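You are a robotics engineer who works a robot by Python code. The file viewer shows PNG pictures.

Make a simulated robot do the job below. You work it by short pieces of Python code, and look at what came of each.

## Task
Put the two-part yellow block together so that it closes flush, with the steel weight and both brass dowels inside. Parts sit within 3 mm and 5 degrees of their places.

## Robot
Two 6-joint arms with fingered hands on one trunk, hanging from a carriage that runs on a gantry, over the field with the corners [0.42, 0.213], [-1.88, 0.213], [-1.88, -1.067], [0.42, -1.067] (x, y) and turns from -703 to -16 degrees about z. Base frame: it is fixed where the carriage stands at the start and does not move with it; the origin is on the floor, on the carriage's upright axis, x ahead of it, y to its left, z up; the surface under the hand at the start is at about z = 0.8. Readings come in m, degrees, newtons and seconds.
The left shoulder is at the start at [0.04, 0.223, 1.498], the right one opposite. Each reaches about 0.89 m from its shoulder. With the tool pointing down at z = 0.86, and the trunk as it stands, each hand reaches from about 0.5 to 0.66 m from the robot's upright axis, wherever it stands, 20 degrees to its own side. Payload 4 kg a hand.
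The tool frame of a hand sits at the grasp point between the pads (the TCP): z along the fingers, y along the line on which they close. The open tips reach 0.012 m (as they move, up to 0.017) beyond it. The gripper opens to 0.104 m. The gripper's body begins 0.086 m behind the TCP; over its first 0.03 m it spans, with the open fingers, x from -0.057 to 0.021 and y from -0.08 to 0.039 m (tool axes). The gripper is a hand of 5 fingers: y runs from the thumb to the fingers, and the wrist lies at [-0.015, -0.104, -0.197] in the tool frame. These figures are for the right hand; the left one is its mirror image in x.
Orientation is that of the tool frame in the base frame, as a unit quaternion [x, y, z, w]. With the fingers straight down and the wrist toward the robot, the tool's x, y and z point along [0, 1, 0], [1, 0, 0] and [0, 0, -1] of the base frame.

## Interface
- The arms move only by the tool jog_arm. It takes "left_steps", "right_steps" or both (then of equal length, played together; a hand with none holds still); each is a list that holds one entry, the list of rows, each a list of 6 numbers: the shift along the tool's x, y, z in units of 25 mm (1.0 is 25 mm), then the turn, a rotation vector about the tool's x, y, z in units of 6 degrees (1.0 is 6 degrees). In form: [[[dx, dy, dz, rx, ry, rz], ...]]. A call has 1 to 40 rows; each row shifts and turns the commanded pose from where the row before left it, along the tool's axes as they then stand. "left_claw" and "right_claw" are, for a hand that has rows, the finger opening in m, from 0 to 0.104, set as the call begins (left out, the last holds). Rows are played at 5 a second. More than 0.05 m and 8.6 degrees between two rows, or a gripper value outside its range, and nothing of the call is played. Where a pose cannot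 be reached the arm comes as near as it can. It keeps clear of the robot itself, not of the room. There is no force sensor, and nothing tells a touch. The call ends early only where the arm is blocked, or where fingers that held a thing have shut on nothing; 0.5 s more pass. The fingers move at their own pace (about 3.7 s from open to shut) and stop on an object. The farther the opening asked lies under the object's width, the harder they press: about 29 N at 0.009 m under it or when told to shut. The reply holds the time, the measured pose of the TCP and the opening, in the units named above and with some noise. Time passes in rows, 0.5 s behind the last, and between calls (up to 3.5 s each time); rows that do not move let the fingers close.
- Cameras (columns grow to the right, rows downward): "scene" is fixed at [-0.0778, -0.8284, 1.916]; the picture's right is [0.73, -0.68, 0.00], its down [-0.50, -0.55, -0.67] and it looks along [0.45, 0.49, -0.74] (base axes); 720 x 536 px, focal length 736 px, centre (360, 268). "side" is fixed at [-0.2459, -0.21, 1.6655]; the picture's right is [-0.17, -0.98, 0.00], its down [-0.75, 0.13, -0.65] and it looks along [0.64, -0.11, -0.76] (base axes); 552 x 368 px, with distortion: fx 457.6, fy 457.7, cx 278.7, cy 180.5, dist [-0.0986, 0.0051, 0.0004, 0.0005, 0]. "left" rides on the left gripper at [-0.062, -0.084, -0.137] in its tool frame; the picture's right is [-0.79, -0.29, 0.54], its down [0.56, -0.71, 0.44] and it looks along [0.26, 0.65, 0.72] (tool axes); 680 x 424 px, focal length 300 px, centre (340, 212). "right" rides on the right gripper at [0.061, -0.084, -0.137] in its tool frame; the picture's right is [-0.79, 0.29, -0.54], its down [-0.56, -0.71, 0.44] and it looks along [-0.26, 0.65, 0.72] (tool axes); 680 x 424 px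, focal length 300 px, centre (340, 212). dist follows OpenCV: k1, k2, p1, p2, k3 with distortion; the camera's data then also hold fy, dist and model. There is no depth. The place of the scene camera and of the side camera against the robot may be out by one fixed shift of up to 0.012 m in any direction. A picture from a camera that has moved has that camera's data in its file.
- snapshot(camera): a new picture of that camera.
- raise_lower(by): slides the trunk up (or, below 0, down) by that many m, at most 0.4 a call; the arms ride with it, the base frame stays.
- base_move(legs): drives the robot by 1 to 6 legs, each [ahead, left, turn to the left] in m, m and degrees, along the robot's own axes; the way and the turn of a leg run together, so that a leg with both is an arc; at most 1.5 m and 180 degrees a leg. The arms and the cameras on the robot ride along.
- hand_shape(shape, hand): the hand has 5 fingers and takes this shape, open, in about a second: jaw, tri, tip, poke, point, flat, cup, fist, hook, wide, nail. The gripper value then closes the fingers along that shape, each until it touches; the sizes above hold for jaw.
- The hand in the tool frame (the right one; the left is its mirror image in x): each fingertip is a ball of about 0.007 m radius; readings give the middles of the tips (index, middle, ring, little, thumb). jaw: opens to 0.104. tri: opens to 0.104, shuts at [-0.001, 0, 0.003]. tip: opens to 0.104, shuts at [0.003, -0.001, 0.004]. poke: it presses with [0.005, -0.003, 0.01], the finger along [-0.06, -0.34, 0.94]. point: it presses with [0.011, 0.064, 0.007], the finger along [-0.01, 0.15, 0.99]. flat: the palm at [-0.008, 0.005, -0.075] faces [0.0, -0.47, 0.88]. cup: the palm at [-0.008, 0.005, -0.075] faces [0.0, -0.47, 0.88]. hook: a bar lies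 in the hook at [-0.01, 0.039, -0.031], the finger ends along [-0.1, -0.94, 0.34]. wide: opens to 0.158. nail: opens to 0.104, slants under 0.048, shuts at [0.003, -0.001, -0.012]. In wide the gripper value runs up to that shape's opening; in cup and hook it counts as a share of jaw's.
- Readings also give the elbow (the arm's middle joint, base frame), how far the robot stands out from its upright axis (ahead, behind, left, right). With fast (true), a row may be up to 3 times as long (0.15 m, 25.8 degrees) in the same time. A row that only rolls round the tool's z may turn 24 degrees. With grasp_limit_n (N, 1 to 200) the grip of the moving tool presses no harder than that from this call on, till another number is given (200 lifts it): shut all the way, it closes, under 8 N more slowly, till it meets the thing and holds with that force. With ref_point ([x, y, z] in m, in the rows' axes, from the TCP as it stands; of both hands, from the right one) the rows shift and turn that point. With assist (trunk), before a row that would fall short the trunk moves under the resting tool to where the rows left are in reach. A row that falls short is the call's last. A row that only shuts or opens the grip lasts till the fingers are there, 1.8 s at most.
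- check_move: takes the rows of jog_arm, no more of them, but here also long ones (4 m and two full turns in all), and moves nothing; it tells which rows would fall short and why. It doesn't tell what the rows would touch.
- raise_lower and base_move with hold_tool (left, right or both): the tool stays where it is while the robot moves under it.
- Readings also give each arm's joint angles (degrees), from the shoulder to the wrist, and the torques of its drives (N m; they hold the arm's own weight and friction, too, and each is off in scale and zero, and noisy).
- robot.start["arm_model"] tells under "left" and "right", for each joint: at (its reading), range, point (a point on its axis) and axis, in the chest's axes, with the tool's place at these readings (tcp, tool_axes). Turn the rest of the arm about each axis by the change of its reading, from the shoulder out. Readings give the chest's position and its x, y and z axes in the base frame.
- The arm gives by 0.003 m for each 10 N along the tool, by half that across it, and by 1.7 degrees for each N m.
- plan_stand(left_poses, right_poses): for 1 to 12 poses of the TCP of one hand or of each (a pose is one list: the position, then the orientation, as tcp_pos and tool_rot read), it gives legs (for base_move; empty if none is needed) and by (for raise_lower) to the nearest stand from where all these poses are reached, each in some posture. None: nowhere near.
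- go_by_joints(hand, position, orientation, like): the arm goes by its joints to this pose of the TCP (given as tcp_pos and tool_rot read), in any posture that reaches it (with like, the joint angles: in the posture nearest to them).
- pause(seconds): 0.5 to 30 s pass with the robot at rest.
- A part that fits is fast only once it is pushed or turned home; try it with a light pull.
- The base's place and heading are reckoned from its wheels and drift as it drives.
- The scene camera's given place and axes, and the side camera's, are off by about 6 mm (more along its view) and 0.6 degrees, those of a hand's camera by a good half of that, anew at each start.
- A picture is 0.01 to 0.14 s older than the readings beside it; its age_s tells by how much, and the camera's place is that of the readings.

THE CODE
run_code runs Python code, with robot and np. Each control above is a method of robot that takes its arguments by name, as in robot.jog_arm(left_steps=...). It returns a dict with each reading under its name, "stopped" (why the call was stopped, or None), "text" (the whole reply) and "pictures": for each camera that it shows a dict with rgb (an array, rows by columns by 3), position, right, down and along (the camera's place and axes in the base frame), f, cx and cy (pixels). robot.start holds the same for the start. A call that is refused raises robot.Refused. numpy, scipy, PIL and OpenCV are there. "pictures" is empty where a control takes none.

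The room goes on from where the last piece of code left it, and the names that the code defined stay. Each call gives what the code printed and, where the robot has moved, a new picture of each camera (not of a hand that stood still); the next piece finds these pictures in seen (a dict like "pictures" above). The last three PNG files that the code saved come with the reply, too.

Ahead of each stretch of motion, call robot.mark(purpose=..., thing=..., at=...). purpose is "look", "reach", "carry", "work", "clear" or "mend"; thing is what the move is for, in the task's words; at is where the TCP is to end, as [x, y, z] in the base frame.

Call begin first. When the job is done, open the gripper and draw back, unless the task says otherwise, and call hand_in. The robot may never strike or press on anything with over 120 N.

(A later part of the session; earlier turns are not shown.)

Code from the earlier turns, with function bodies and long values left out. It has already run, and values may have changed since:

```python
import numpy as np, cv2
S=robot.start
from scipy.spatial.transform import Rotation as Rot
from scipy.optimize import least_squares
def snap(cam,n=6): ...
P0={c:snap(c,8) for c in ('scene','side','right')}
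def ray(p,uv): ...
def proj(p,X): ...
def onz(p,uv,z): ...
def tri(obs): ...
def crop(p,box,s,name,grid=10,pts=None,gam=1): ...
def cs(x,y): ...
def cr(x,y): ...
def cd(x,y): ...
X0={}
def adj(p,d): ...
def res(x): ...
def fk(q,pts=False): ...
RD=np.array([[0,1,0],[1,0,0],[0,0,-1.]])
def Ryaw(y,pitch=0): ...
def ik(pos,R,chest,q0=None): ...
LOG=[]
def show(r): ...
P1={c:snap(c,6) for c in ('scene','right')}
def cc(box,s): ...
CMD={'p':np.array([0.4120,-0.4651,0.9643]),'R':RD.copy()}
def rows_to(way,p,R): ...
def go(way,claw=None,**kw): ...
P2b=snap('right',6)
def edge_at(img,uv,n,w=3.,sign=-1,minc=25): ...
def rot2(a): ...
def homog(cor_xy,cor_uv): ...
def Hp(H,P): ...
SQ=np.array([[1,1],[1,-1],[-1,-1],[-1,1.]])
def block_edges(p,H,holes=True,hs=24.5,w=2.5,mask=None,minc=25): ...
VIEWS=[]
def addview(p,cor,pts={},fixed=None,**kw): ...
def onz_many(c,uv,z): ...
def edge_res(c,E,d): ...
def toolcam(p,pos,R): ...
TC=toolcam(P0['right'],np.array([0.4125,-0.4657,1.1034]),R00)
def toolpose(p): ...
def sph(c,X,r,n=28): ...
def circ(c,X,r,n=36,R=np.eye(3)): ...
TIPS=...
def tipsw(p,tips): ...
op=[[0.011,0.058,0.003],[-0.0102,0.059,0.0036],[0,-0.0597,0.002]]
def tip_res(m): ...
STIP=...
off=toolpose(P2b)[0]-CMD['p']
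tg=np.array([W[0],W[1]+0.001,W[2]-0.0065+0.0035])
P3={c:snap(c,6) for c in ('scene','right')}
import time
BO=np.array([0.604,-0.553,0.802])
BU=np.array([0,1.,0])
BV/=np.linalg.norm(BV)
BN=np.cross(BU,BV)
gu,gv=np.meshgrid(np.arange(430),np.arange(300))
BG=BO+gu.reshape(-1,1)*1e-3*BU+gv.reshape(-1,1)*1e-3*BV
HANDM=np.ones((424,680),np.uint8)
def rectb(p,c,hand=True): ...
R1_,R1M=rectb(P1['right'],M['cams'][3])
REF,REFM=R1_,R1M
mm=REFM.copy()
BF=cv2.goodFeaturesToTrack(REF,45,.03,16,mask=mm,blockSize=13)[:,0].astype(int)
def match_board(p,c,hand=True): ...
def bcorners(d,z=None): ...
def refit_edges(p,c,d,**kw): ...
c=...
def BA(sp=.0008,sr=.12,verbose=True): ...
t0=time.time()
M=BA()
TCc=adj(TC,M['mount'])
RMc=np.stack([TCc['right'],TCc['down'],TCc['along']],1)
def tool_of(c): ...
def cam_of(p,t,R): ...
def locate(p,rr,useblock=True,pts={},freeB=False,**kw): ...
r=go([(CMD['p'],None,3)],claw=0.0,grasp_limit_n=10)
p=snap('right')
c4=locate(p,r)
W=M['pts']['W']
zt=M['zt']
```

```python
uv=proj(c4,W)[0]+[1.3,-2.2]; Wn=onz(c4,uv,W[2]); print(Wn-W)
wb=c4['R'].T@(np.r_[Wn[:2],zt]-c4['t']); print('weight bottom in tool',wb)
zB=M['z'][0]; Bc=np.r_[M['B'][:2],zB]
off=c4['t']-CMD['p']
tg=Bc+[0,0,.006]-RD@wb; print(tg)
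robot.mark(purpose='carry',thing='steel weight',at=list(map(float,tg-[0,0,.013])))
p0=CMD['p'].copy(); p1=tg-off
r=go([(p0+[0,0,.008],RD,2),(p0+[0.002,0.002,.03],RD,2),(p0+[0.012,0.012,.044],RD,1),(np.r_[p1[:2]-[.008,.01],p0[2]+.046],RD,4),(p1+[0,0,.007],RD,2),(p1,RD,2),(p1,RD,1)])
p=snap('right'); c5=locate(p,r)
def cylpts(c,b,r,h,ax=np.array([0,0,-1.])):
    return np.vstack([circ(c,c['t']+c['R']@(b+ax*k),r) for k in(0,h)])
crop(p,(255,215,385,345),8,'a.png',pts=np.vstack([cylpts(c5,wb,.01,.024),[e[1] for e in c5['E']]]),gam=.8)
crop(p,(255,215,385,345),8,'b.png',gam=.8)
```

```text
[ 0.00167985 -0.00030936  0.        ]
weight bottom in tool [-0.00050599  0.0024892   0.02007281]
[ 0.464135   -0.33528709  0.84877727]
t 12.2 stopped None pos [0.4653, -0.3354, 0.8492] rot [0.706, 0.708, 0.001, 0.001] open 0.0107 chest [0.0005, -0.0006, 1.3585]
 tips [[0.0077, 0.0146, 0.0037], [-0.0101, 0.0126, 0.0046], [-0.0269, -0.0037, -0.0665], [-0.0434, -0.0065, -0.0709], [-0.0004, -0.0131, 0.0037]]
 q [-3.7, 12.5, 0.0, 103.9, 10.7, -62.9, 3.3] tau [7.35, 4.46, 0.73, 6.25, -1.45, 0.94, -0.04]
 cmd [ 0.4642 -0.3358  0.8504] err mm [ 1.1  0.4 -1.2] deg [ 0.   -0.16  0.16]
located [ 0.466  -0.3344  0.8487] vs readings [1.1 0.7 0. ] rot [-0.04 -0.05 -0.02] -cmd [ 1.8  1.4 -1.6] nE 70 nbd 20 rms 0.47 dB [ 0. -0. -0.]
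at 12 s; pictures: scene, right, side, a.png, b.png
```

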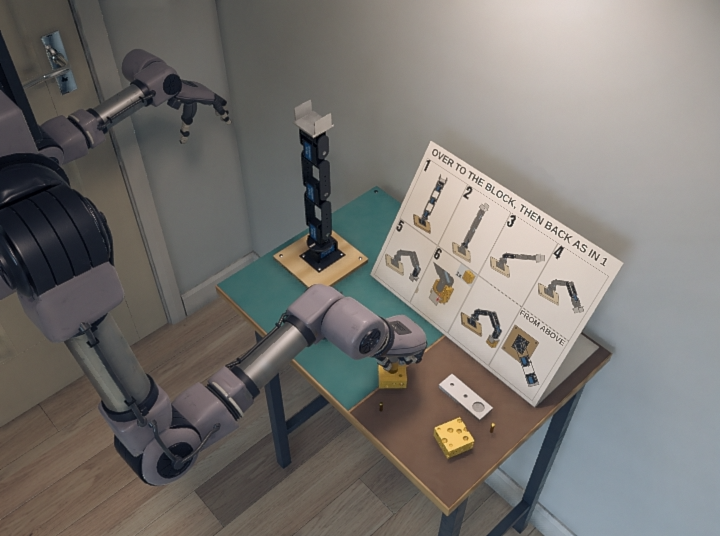

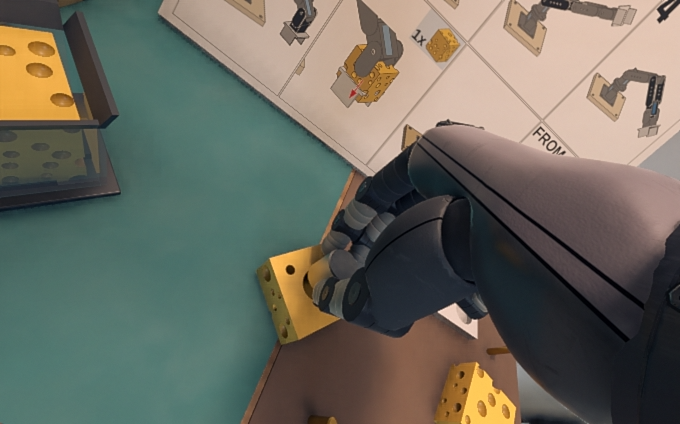

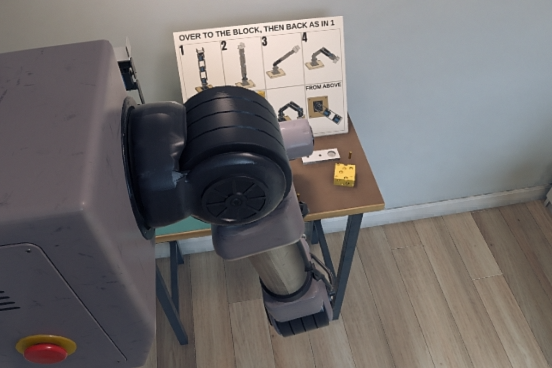

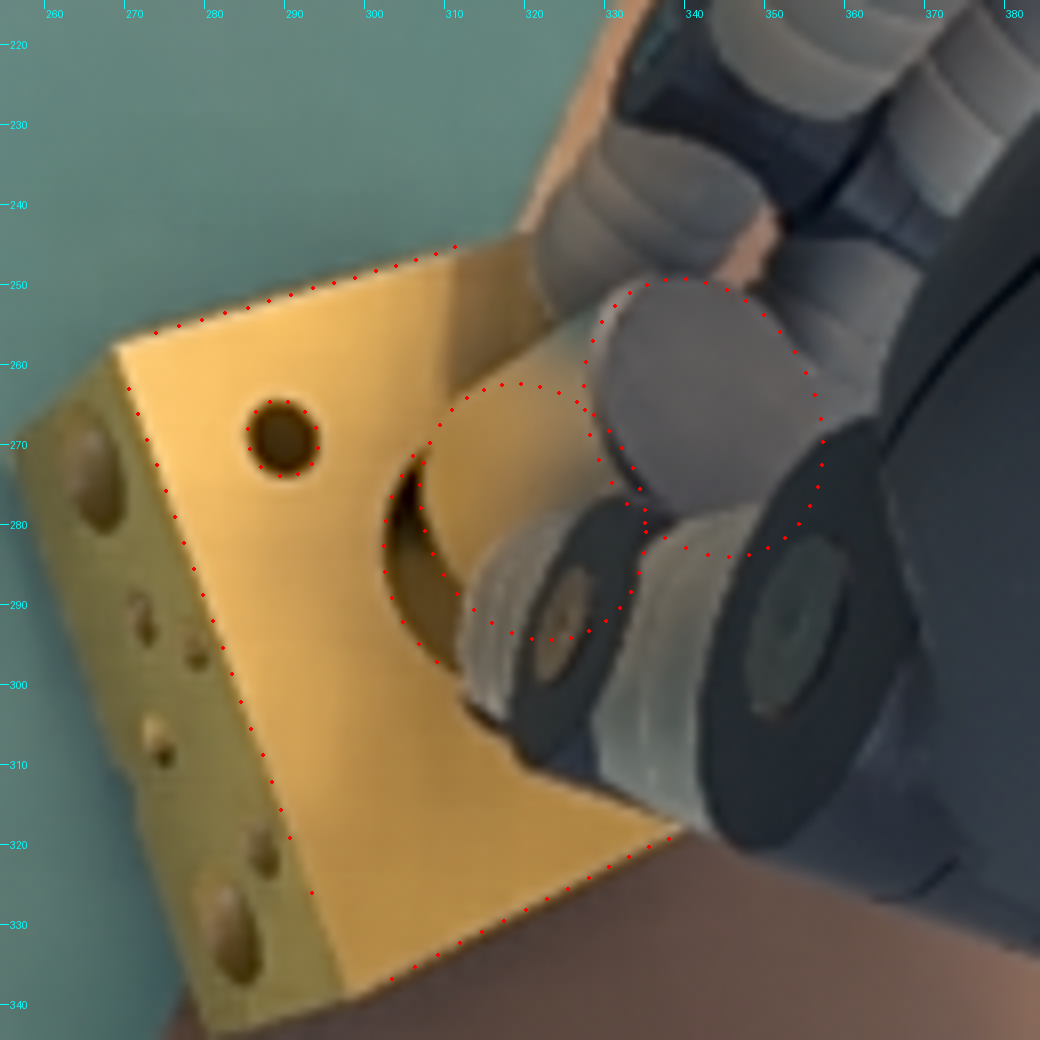

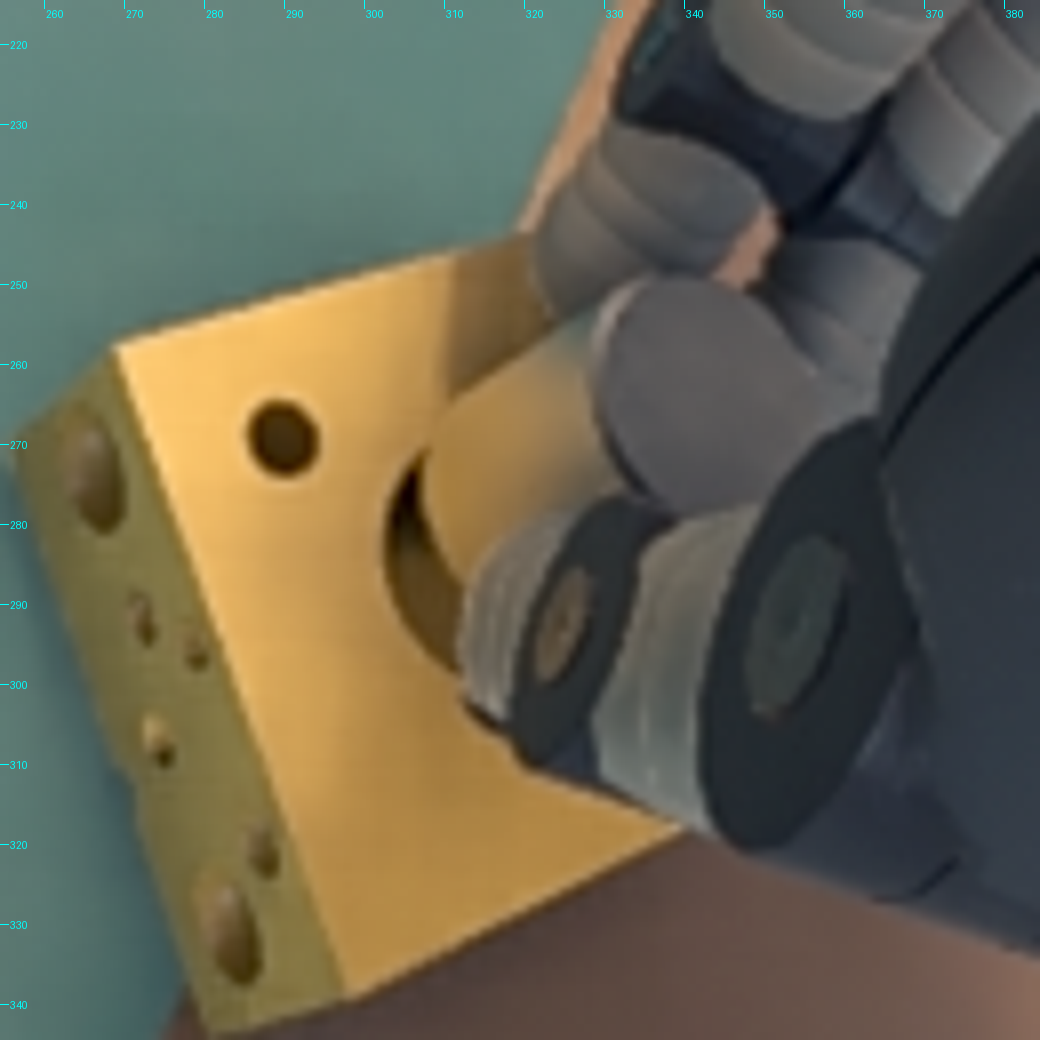

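```python
def addloc(c,pts={}): VIEWS.append(dict(p=c['raw'],E=c['E'],bd=c['bd'],pts=dict(pts),fixed=None,rd=c['rd']))
addloc(c5)
e=Bc+[0,0,.0015]-(c5['t']+c5['R']@wb); print(e)
p1=CMD['p']+e
r=go([(p1+[0,0,.002],RD,2),(p1,RD,2),(p1,RD,1)])
p=snap('right'); c6=locate(p,r); print('weight bottom - pocket',((c6['t']+c6['R']@wb-Bc)*1e3).round(2))
crop(p,(280,240,360,320),13,'a.png',pts=np.vstack([circ(c6,Bc,.0103)]),gam=.8)
```

```text
[-0.00189539 -0.0008419  -0.00447094]
t 13.5 stopped None pos [0.4637, -0.3367, 0.8438] rot [0.707, 0.708, 0.001, 0.001] open 0.0107 chest [0.0006, -0.0007, 1.3585]
 tips [[0.0077, 0.0146, 0.0037], [-0.0101, 0.0126, 0.0046], [-0.0269, -0.0037, -0.0665], [-0.0434, -0.0065, -0.0709], [-0.0004, -0.0131, 0.0037]]
 q [-4.1, 12.7, 0.0, 103.4, 10.9, -62.0, 3.3] tau [6.9, 4.85, 0.62, 6.33, -1.37, 0.95, -0.08]
 cmd [ 0.4623 -0.3367  0.8459] err mm [ 1.4 -0.  -2.1] deg [ 0.   -0.16  0.08]
located [ 0.4642 -0.336   0.8445] vs readings [ 1.4  0.8 -0.2] rot [-0.01 -0.02 -0.04] -cmd [ 1.9  0.7 -1.4] nE 66 nbd 14 rms 0.54 dB [-0. -0.  0.]
weight bottom - pocket [ 0.1 -0.7  1.7]
at 14 s; pictures: scene, right, side, a.png
```

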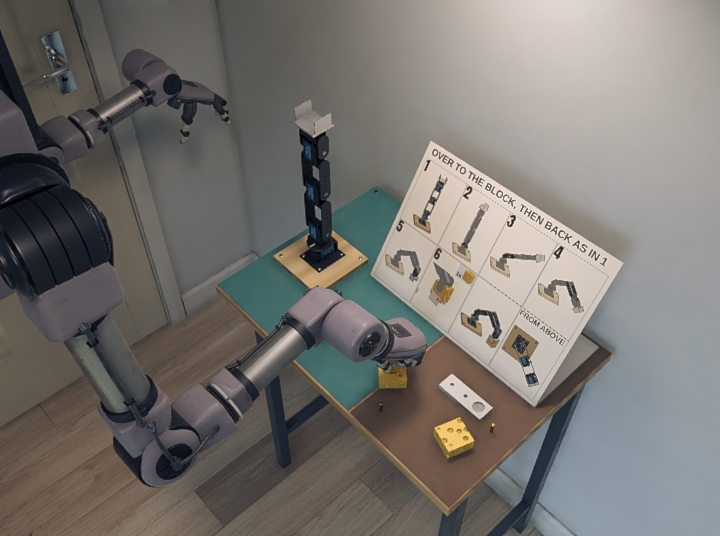

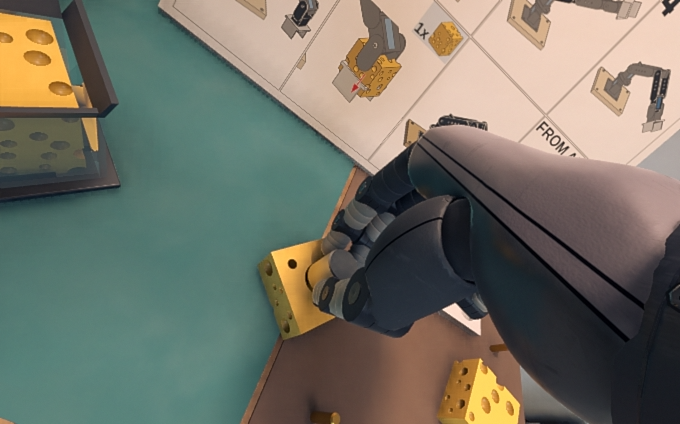

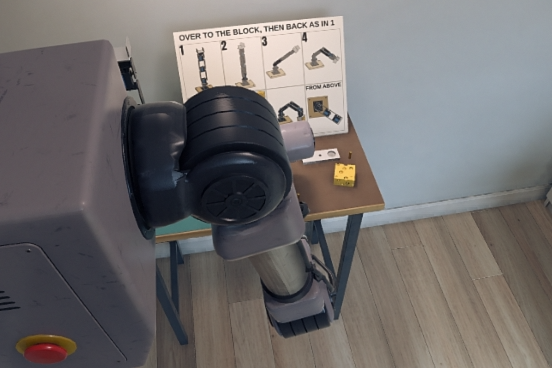

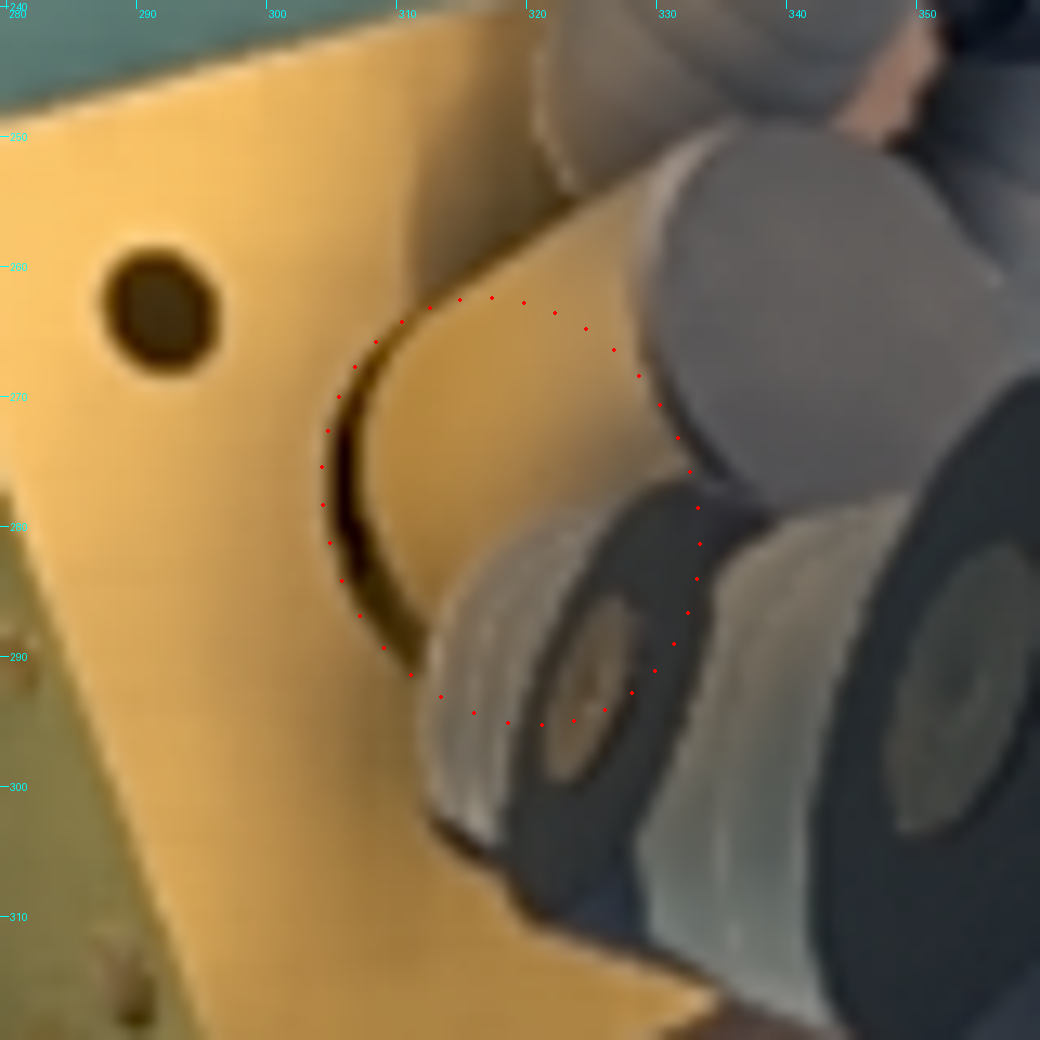

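```python
p1=CMD['p']+[-.0001,.0006,0]
r=go([(p1-[0,0,.0005],RD,1),(p1-[0,0,.006],RD,6),(p1-[0,0,.006],RD,1)])
p=snap('right'); c7=locate(p,r,freeB=True); print('weight bottom - pocket',((c7['t']+c7['R']@wb-np.r_[c7['B'][:2],zB])*1e3).round(2))
crop(p,(280,235,360,315),13,'a.png',pts=cylpts(c7,wb,.01,.024),gam=.8)
```

```text
t 15.2 stopped None pos [0.4631, -0.3363, 0.8395] rot [0.707, 0.708, 0.001, 0.001] open 0.0106 chest [0.0006, -0.0007, 1.3585]
 tips [[0.007, 0.0139, 0.0027], [-0.0104, 0.0127, 0.0035], [-0.0269, -0.0037, -0.0665], [-0.0434, -0.0065, -0.0709], [0.0004, -0.014, 0.0026]]
 q [-4.1, 12.3, 0.0, 102.4, 10.7, -61.1, 3.0] tau [7.2, 4.31, 0.54, 6.47, -1.34, 0.86, -0.03]
 cmd [ 0.4622 -0.3361  0.8399] err mm [ 0.9 -0.2 -0.4] deg [ 0.   -0.16  0.08]
located [ 0.4643 -0.3355  0.8388] vs readings [ 1.7  0.  -0.5] rot [ 0.   -0.03 -0.  ] -cmd [ 2.1  0.6 -1.1] nE 57 nbd 13 rms 0.52 dB [-0.04 -0.09  0.02]
weight bottom - pocket [ 0.25 -0.12 -3.99]
at 15 s; pictures: scene, right, side, a.png
```

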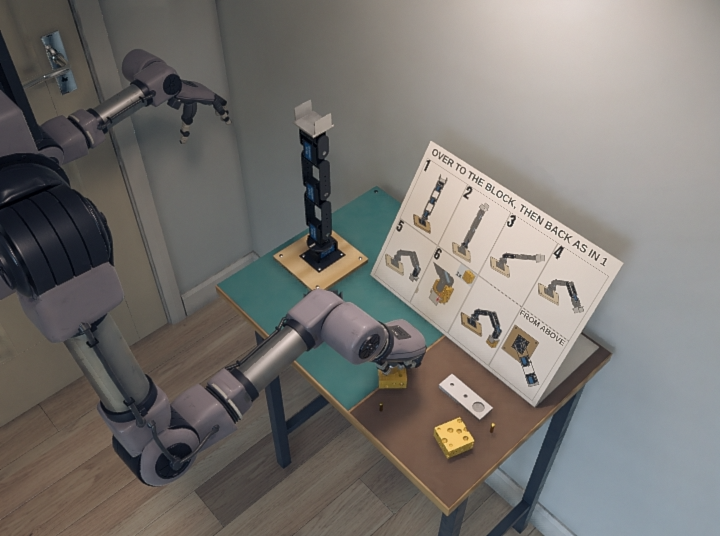

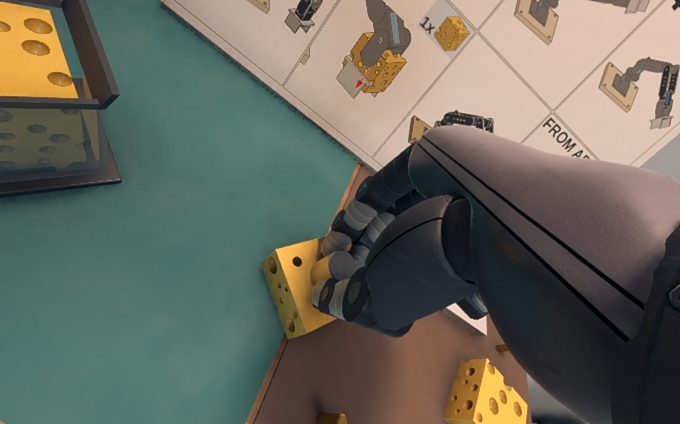

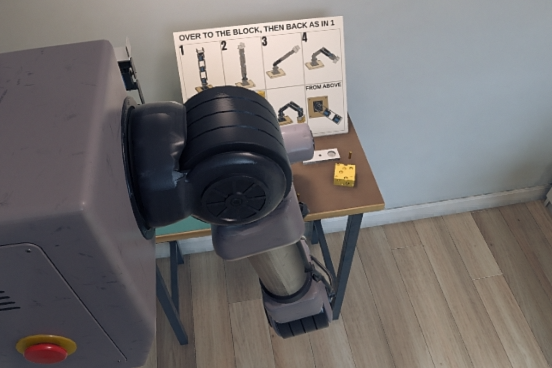

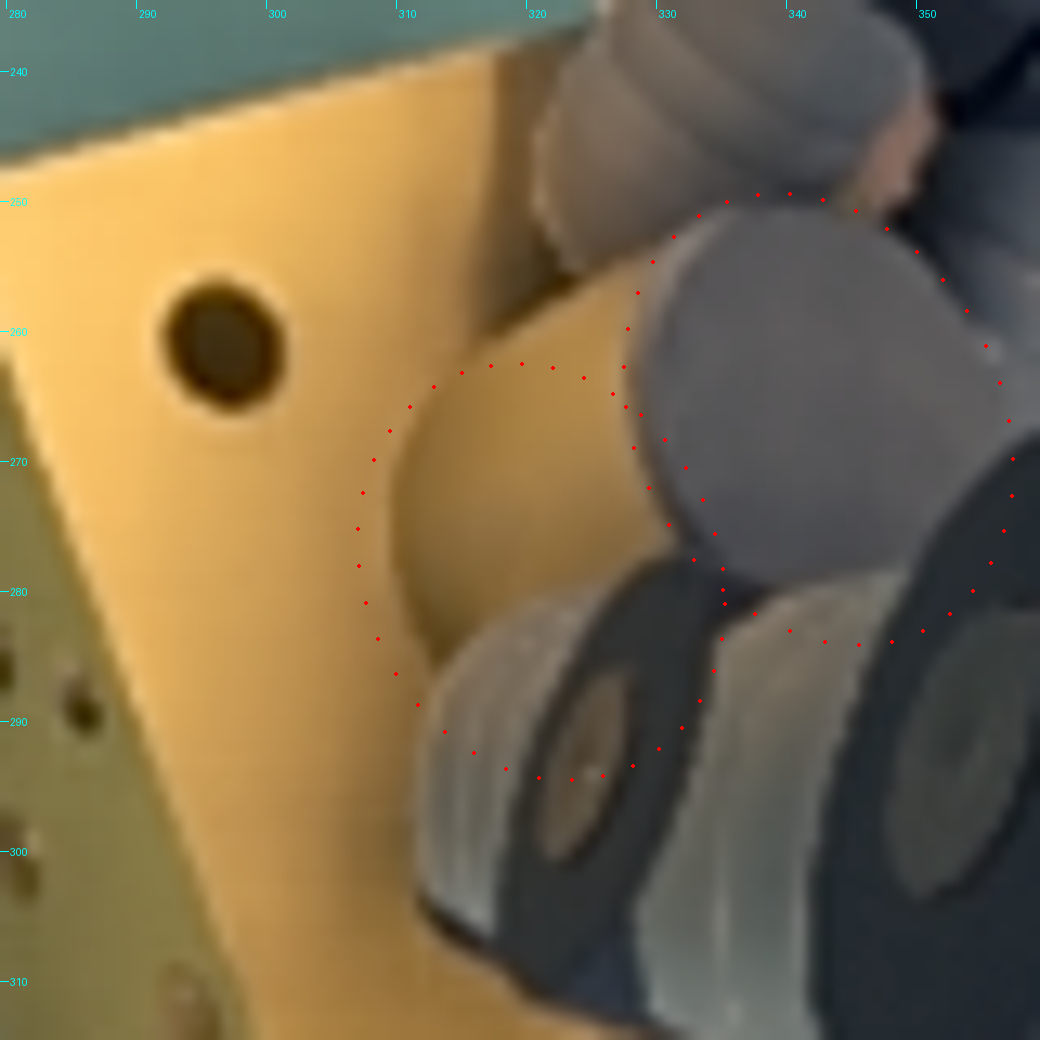

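```python
p1=CMD['p']+[-.0005,0,-.004]
r=go([(p1,RD,4)])
robot.mark(purpose='clear',thing='steel weight',at=[0.464,-0.3355,0.865])
r=go([(p1,RD,3)],claw=0.03)
p=snap('right'); c8=locate(p,r,freeB=True)
crop(p,(280,230,365,320),12,'a.png',pts=circ(c8,np.r_[c8['B'][:2],zB+.012],.01),gam=.8)
```

```text
t 16.2 stopped None pos [0.4641, -0.3344, 0.8356] rot [0.707, 0.708, 0.001, 0.0] open 0.0106 chest [0.0006, -0.0008, 1.3586]
 tips [[0.007, 0.0139, 0.0027], [-0.0104, 0.0127, 0.0035], [-0.0269, -0.0037, -0.0665], [-0.0434, -0.0065, -0.0709], [0.0004, -0.014, 0.0026]]
 q [-3.9, 12.1, 0.0, 101.8, 10.5, -60.7, 2.8] tau [5.95, 4.75, 0.74, 4.98, -1.0, 0.75, -0.09]
 cmd [ 0.4617 -0.3361  0.8359] err mm [ 2.4  1.7 -0.3] deg [ 0.08 -0.08  0.08]
t 18.7 stopped None pos [0.4642, -0.3348, 0.8352] rot [0.707, 0.708, 0.0, 0.0] open 0.0323 chest [0.0008, -0.0008, 1.3586]
 tips [[0.0084, 0.0228, 0.0043], [-0.0101, 0.0216, 0.0034], [-0.0266, -0.0076, -0.0555], [-0.0419, -0.0087, -0.0622], [-0.0004, -0.0274, 0.0033]]
 q [-3.9, 12.1, 0.0, 101.8, 10.6, -60.7, 2.8] tau [6.12, 4.07, 0.72, 5.16, -1.08, 0.26, -0.1]
 cmd [ 0.4617 -0.3361  0.8359] err mm [ 2.5  1.3 -0.7] deg [0.   0.   0.08]
located [ 0.4654 -0.3352  0.8359] vs readings [ 0.7 -0.5  0.2] rot [ 0.01 -0.01 -0.02] -cmd [ 3.7  0.9 -0. ] nE 13 nbd 13 rms 0.74 dB [-3.4   1.2   6.05]
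at 19 s; pictures: scene, right, side, a.png
```

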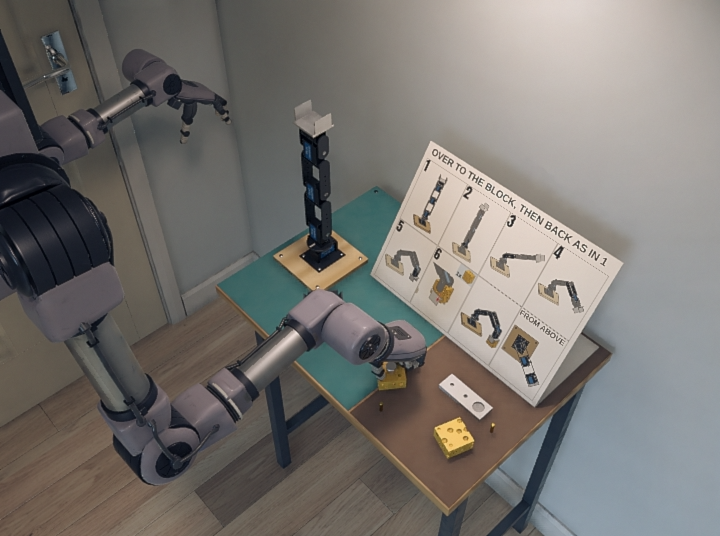

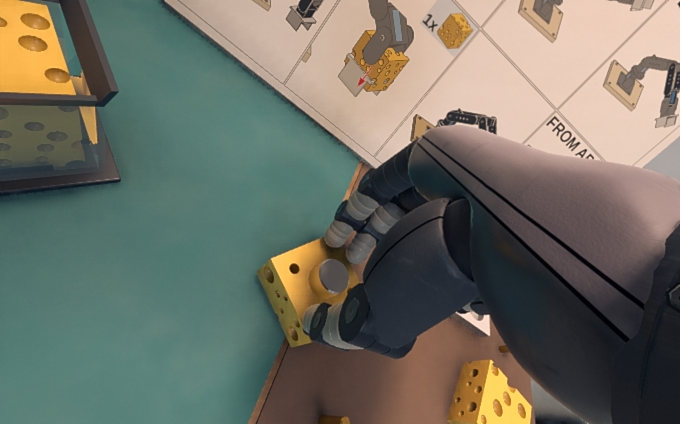

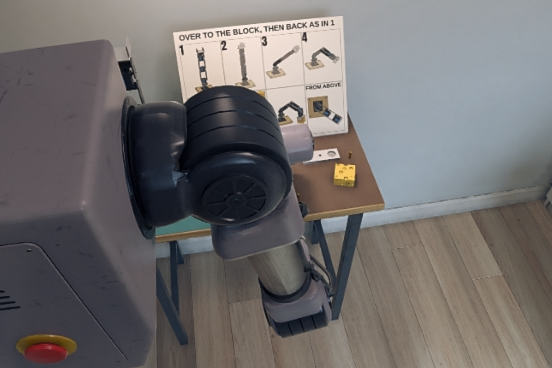

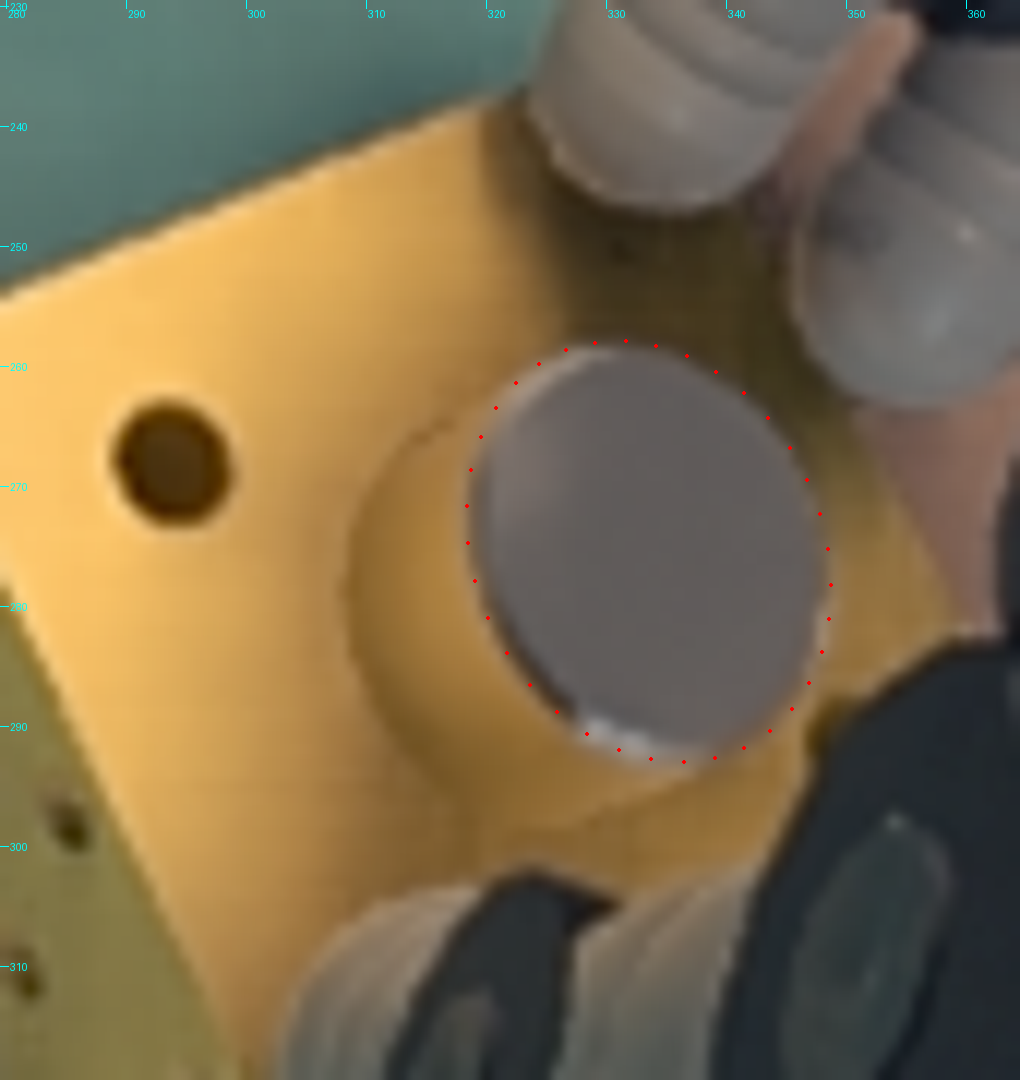

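```python
M['B']=c8['B'].copy()
def Rtool(yaw,roll): return Ryaw(yaw)@Rot.from_euler('y',-roll,degrees=True).as_matrix()
RP=Rtool(10,22); print('down in tool',RP.T@[0,0,-1])
PIN=np.array([0.003,-0.001,0.004])
D1=M['pts']['D1'].copy(); D2=M['pts']['D2'].copy()
def holes(B): return [np.r_[B[:2]+rot2(B[2])@M[k]/1e3,M['z'][0]] for k in('h1','h2')]
ch=np.array([0.0006,-0.0006,1.3585])
for X in (D1,D2,*[h+[0,0,.02] for h in holes(M['B'])]):
    q,e=ik(X-[0,0,.005]-RP@PIN,RP,ch,[0,15,0,100,10,-60,3]); print(q.round(0),round(e,2),(fk(q,True)[2][3]+ch).round(3))
tg=D1-[0,0,.005]-RP@PIN
p0=CMD['p'].copy()
way=[(p0+[0,0,.03],RD,3),(tg+[0,0,.04],RP,8),(tg,RP,3),(tg+[0,0,.045],RP,3),(holes(M['B'])[0]+[0,0,.01]-RP@PIN,RP,6)]
print(robot.check_move(right_steps=[rows_to(way,p0,CMD['R'])[0]])['text'])
```

```text
down in tool [0.37460659 0.         0.92718385]
[-15.  10.   0. 105.  -7. -50.  -9.] 0.0 [-0.02  -0.282  1.023]
[  6.  27.   0.  76.  18. -43. -19.] 0.0 [ 0.105 -0.382  1.059]
[ -5.  -2.   0. 101. -15. -56. -14.] 0.0 [ 0.04  -0.213  1.013]
[ -4.   5.   0. 100.  -9. -56. -13.] 0.0 [ 0.044 -0.256  1.015]
every row is in reach
right fingertips at the last pose, as now bent (base frame): [[0.484, -0.306, 0.83], [0.486, -0.323, 0.837], [0.456, -0.32, 0.898], [0.457, -0.333, 0.91], [0.435, -0.323, 0.834]]
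at 19 s; pictures: scene, side
```

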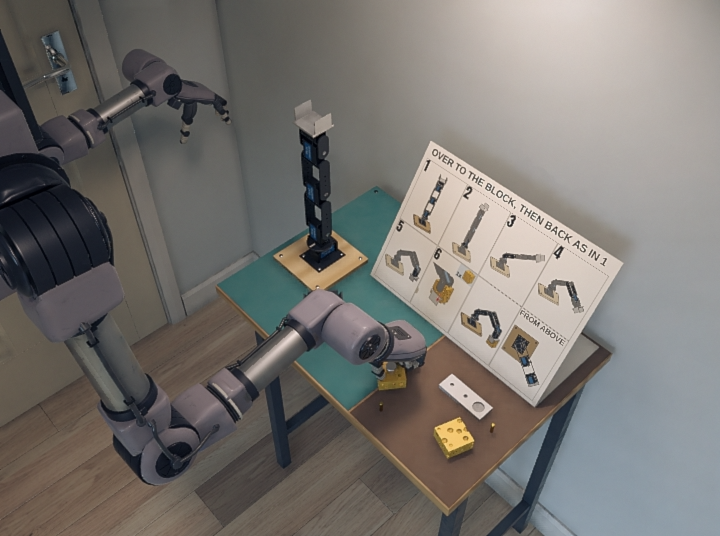

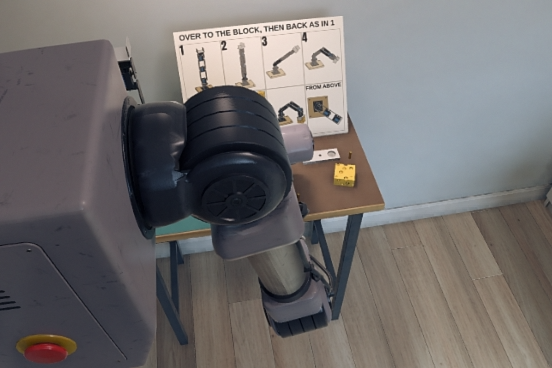

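```python
robot.mark(purpose='clear',thing='steel weight',at=list(map(float,p0+[0,0,.035])))
r=go([(p0+[0,0,.035],RD,3)])
robot.mark(purpose='reach',thing='first brass dowel',at=list(map(float,tg)))
r=robot.hand_shape(shape='tip',hand='right'); show(r)
r=go([(tg+[0,0,.045],RP,9),(tg+[0,0,.028],RP,4)],claw=0.022)
p=snap('right'); c9=locate(p,r,freeB=True)
def dowpts(c,X,z0=None): return np.vstack([circ(c,X,.003,16),circ(c,X-[0,0,.024],.003,16)])
crop(p,(260,200,390,340),8,'a.png',pts=np.vstack([dowpts(c9,D1)]+[sph(TCc,np.array(r['right_fingertips'][i]),.007) for i in(0,4)]),gam=.8)
crop(p,(200,80,360,240),6,'b.png',pts=[e[1] for e in c9['E']])
```

```text
t 19.8 stopped None pos [0.4623, -0.3361, 0.87] rot [0.707, 0.708, 0.001, 0.001] open 0.0288 chest [0.0006, -0.0007, 1.3585]
 tips [[0.0075, 0.0221, 0.004], [-0.0101, 0.0216, 0.0034], [-0.0266, -0.0076, -0.0555], [-0.0419, -0.0087, -0.0622], [0.0005, -0.0226, 0.0026]]
 q [-4.0, 13.5, 0.0, 107.8, 11.2, -66.5, 4.5] tau [7.9, 5.19, 0.75, 5.87, -1.16, 0.85, -0.05]
 cmd [ 0.4617 -0.3361  0.8709] err mm [ 0.6 -0.  -0.9] deg [ 0.   -0.16  0.08]
t 20.7 stopped None pos [0.4625, -0.3363, 0.87] rot [0.707, 0.708, 0.001, 0.001] open 0.0947 chest [0.0006, -0.0007, 1.3585]
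 tips [[0.0106, 0.0569, 0.0034], [-0.0097, -0.0029, -0.0433], [-0.0266, -0.0076, -0.0555], [-0.0419, -0.0087, -0.0622], [0.0001, -0.0576, 0.0021]]
 q [-4.0, 13.6, 0.0, 107.8, 11.2, -66.4, 4.4] tau [7.23, 4.54, 0.55, 6.12, -1.26, 0.78, -0.06]
t 23.9 stopped None pos [0.4043, -0.3737, 0.8491] rot [0.629, 0.754, -0.121, 0.147] open 0.0225 chest [0.0006, -0.0007, 1.3585]
 tips [[0.0066, 0.0185, 0.0047], [-0.0103, -0.0043, -0.0472], [-0.0262, -0.0074, -0.0549], [-0.0418, -0.0101, -0.0613], [-0.0004, -0.0187, 0.0024]]
 q [-15.4, 11.1, 0.0, 110.5, -5.4, -55.3, -9.3] tau [4.57, 3.68, 0.69, 6.31, -1.57, 0.89, 0.01]
 cmd [ 0.4047 -0.3737  0.8499] err mm [-0.4  0.  -0.8] deg [ 0.08 -0.13  0.36]
located [ 0.4062 -0.3725  0.8491] vs readings [1.3 0.9 0.3] rot [0.   0.1  0.02] -cmd [ 1.5  1.2 -0.8] nE 120 nbd 11 rms 0.47 dB [ 0.54  0.26 -0.12]
at 24 s; pictures: scene, right, side, a.png, b.png
```

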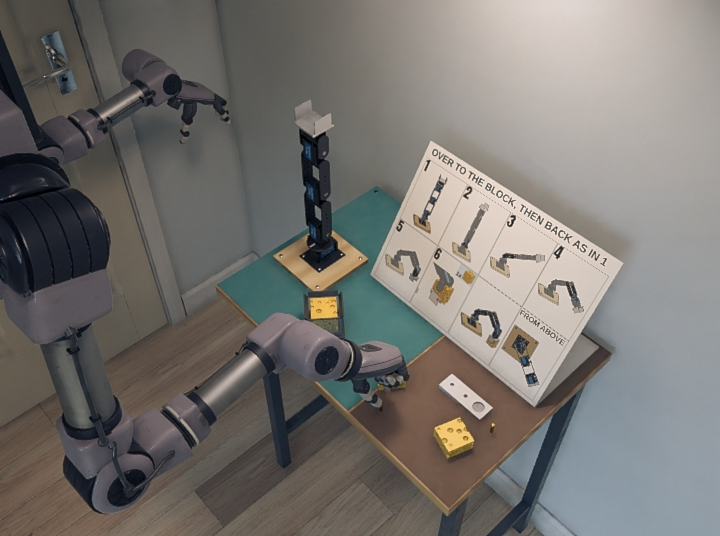

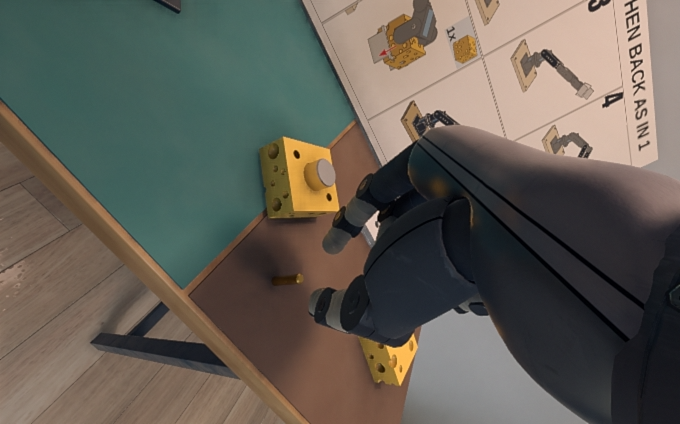

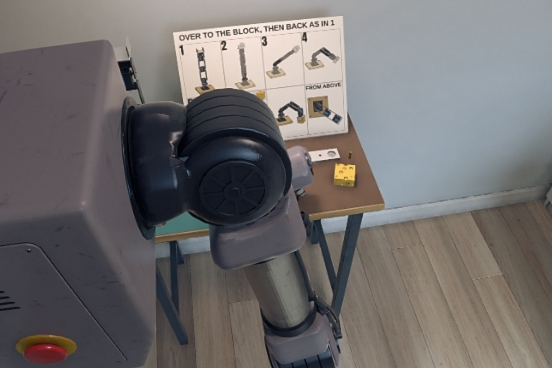

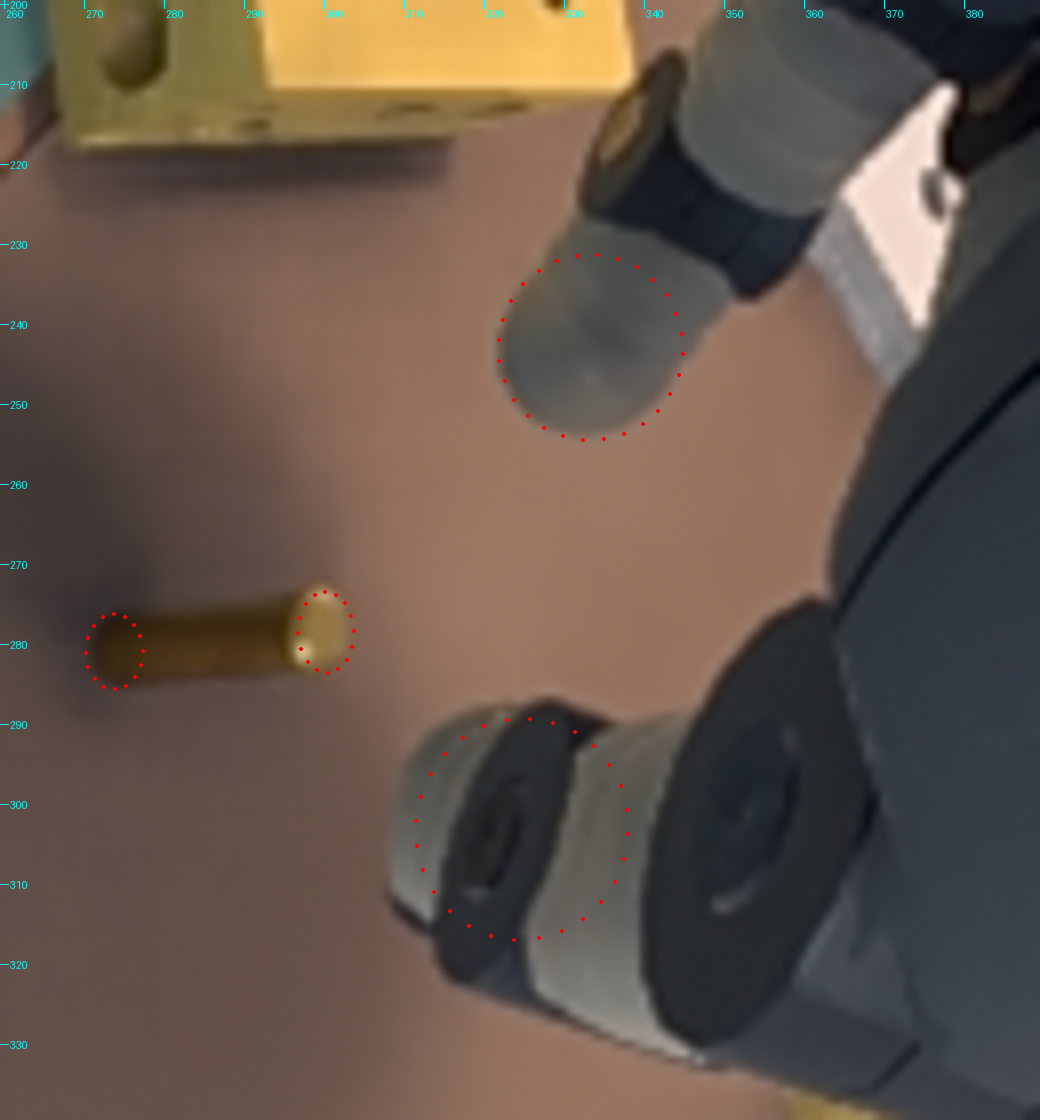

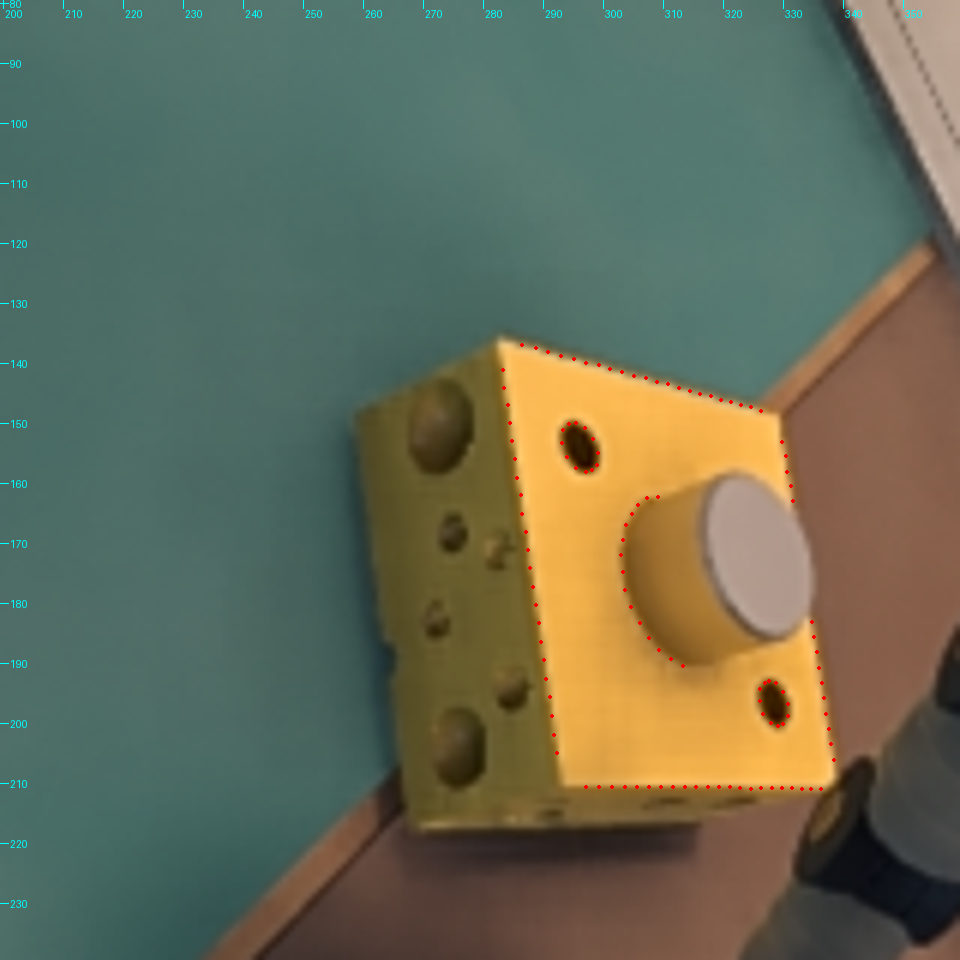

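```python
M['B']=c9['B'].copy()
def Rpinch(yaw,lean=.37):
    u=np.array([6.3,18,.8]);u/=np.linalg.norm(u); d=np.array([lean,-(lean*6.3+.92*.8)/18,.92]);d/=np.linalg.norm(d)
    U=np.array([np.cos(np.radians(yaw)),np.sin(np.radians(yaw)),0]);D=np.array([0,0,-1.])
    return np.stack([U,D,np.cross(U,D)],1)@np.stack([u,d,np.cross(u,d)],1).T
RP=Rpinch(19); print(RP.T@[0,0,-1],np.degrees(Rot.from_matrix(RP@CMD['R'].T).as_rotvec()))
PIN=np.array([0.0032,-0.0003,0.0034])
for X in (D1,D2,*[h+[0,0,.02] for h in holes(M['B'])]):
    q,e=ik(X-[0,0,.005]-RP@PIN,RP,ch,[0,15,0,100,10,-60,3]); print(q.round(0),round(e,2),(fk(q,True)[2][3]+ch).round(3),'cam',(X+RP@TC['position']).round(3))
print('case',tri([(M['cams'][0],np.array([306.,294])),(M['cams'][1],np.array([186,181.]))]))
print('D1 from this view',onz(c9,cc((260,200),8)(324,627),D1[2])-D1)
tg=D1-[0,0,.005]-RP@PIN; off=np.array([.001,.001,-.001])
robot.mark(purpose='reach',thing='first brass dowel',at=list(map(float,tg)))
r=go([(tg-off+[0,0,.014],RP,4),(tg-off+[0,0,.004],RP,3),(tg-off+[0,0,.004],RP,1)],claw=0.018)
p=snap('right'); c10=locate(p,r,freeB=True); print('pinch - dowel top',((c10['t']+c10['R']@PIN-D1)*1e3).round(2))
crop(p,(280,225,370,325),11,'a.png',pts=np.vstack([dowpts(c10,D1)]+[sph(TCc,np.array(r['right_fingertips'][i]),.007) for i in(0,4)]),gam=.8)
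ps=snap('scene'); cS=M['cams'][0]
crop(ps,(355,375,410,425),16,'b.png',pts=np.vstack([sph(cS,c10['t']+c10['R']@np.array(r['right_fingertips'][i]),.007,12) for i in(0,4)]),gam=.7)
```

```text
[ 0.3677394  -0.16934786  0.91437904] [ 1.11964938 -9.69356354 -7.8661057 ]
[-19.   8.   0. 102. -21. -38.   9.] 0.0 [-0.042 -0.27   1.026] cam [ 0.299 -0.268  0.91 ]
[  2.  26.   0.  76.   5. -31.  -0.] 0.0 [ 0.081 -0.375  1.05 ] cam [ 0.408 -0.427  0.91 ]
[ -9.  -3.   0. 100. -26. -43.   1.] 0.0 [ 0.015 -0.203  1.015] cam [ 0.356 -0.21   0.931]
[ -8.   4.   0.  99. -20. -44.   3.] 0.0 [ 0.02  -0.245  1.014] cam [ 0.363 -0.249  0.931]
case (array([ 0.44896357, -0.12304513,  0.86525761]), [array([ 0.3, -1.8]), array([0.9, 1.3])])
D1 from this view [0.00010753 0.00047129 0.        ]
t 25.7 stopped None pos [0.4023, -0.3752, 0.8271] rot [0.691, 0.693, -0.071, 0.194] open 0.0195 chest [0.0006, -0.0007, 1.3585]
 tips [[0.0064, 0.0156, 0.004], [-0.0103, -0.0043, -0.0472], [-0.0261, -0.0067, -0.0562], [-0.0418, -0.0101, -0.0613], [0.0005, -0.0167, 0.003]]
 q [-19.2, 8.0, 0.0, 103.6, -20.3, -38.9, 8.7] tau [3.25, 2.86, 0.72, 6.03, -1.66, 0.88, 0.0]
 cmd [ 0.4021 -0.3754  0.8264] err mm [0.2 0.2 0.7] deg [ 0.05 -0.01 -0.04]
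located [ 0.4025 -0.3736  0.8256] vs readings [ 0.2  1.  -1.5] rot [-0.02  0.14  0.  ] -cmd [ 0.3  1.7 -0.7] nE 115 nbd 12 rms 0.55 dB [-0.77 -0.48  0.28]
pinch - dowel top [-0.68  0.73 -0.75]
at 26 s; pictures: scene, right, side, a.png, b.png
```

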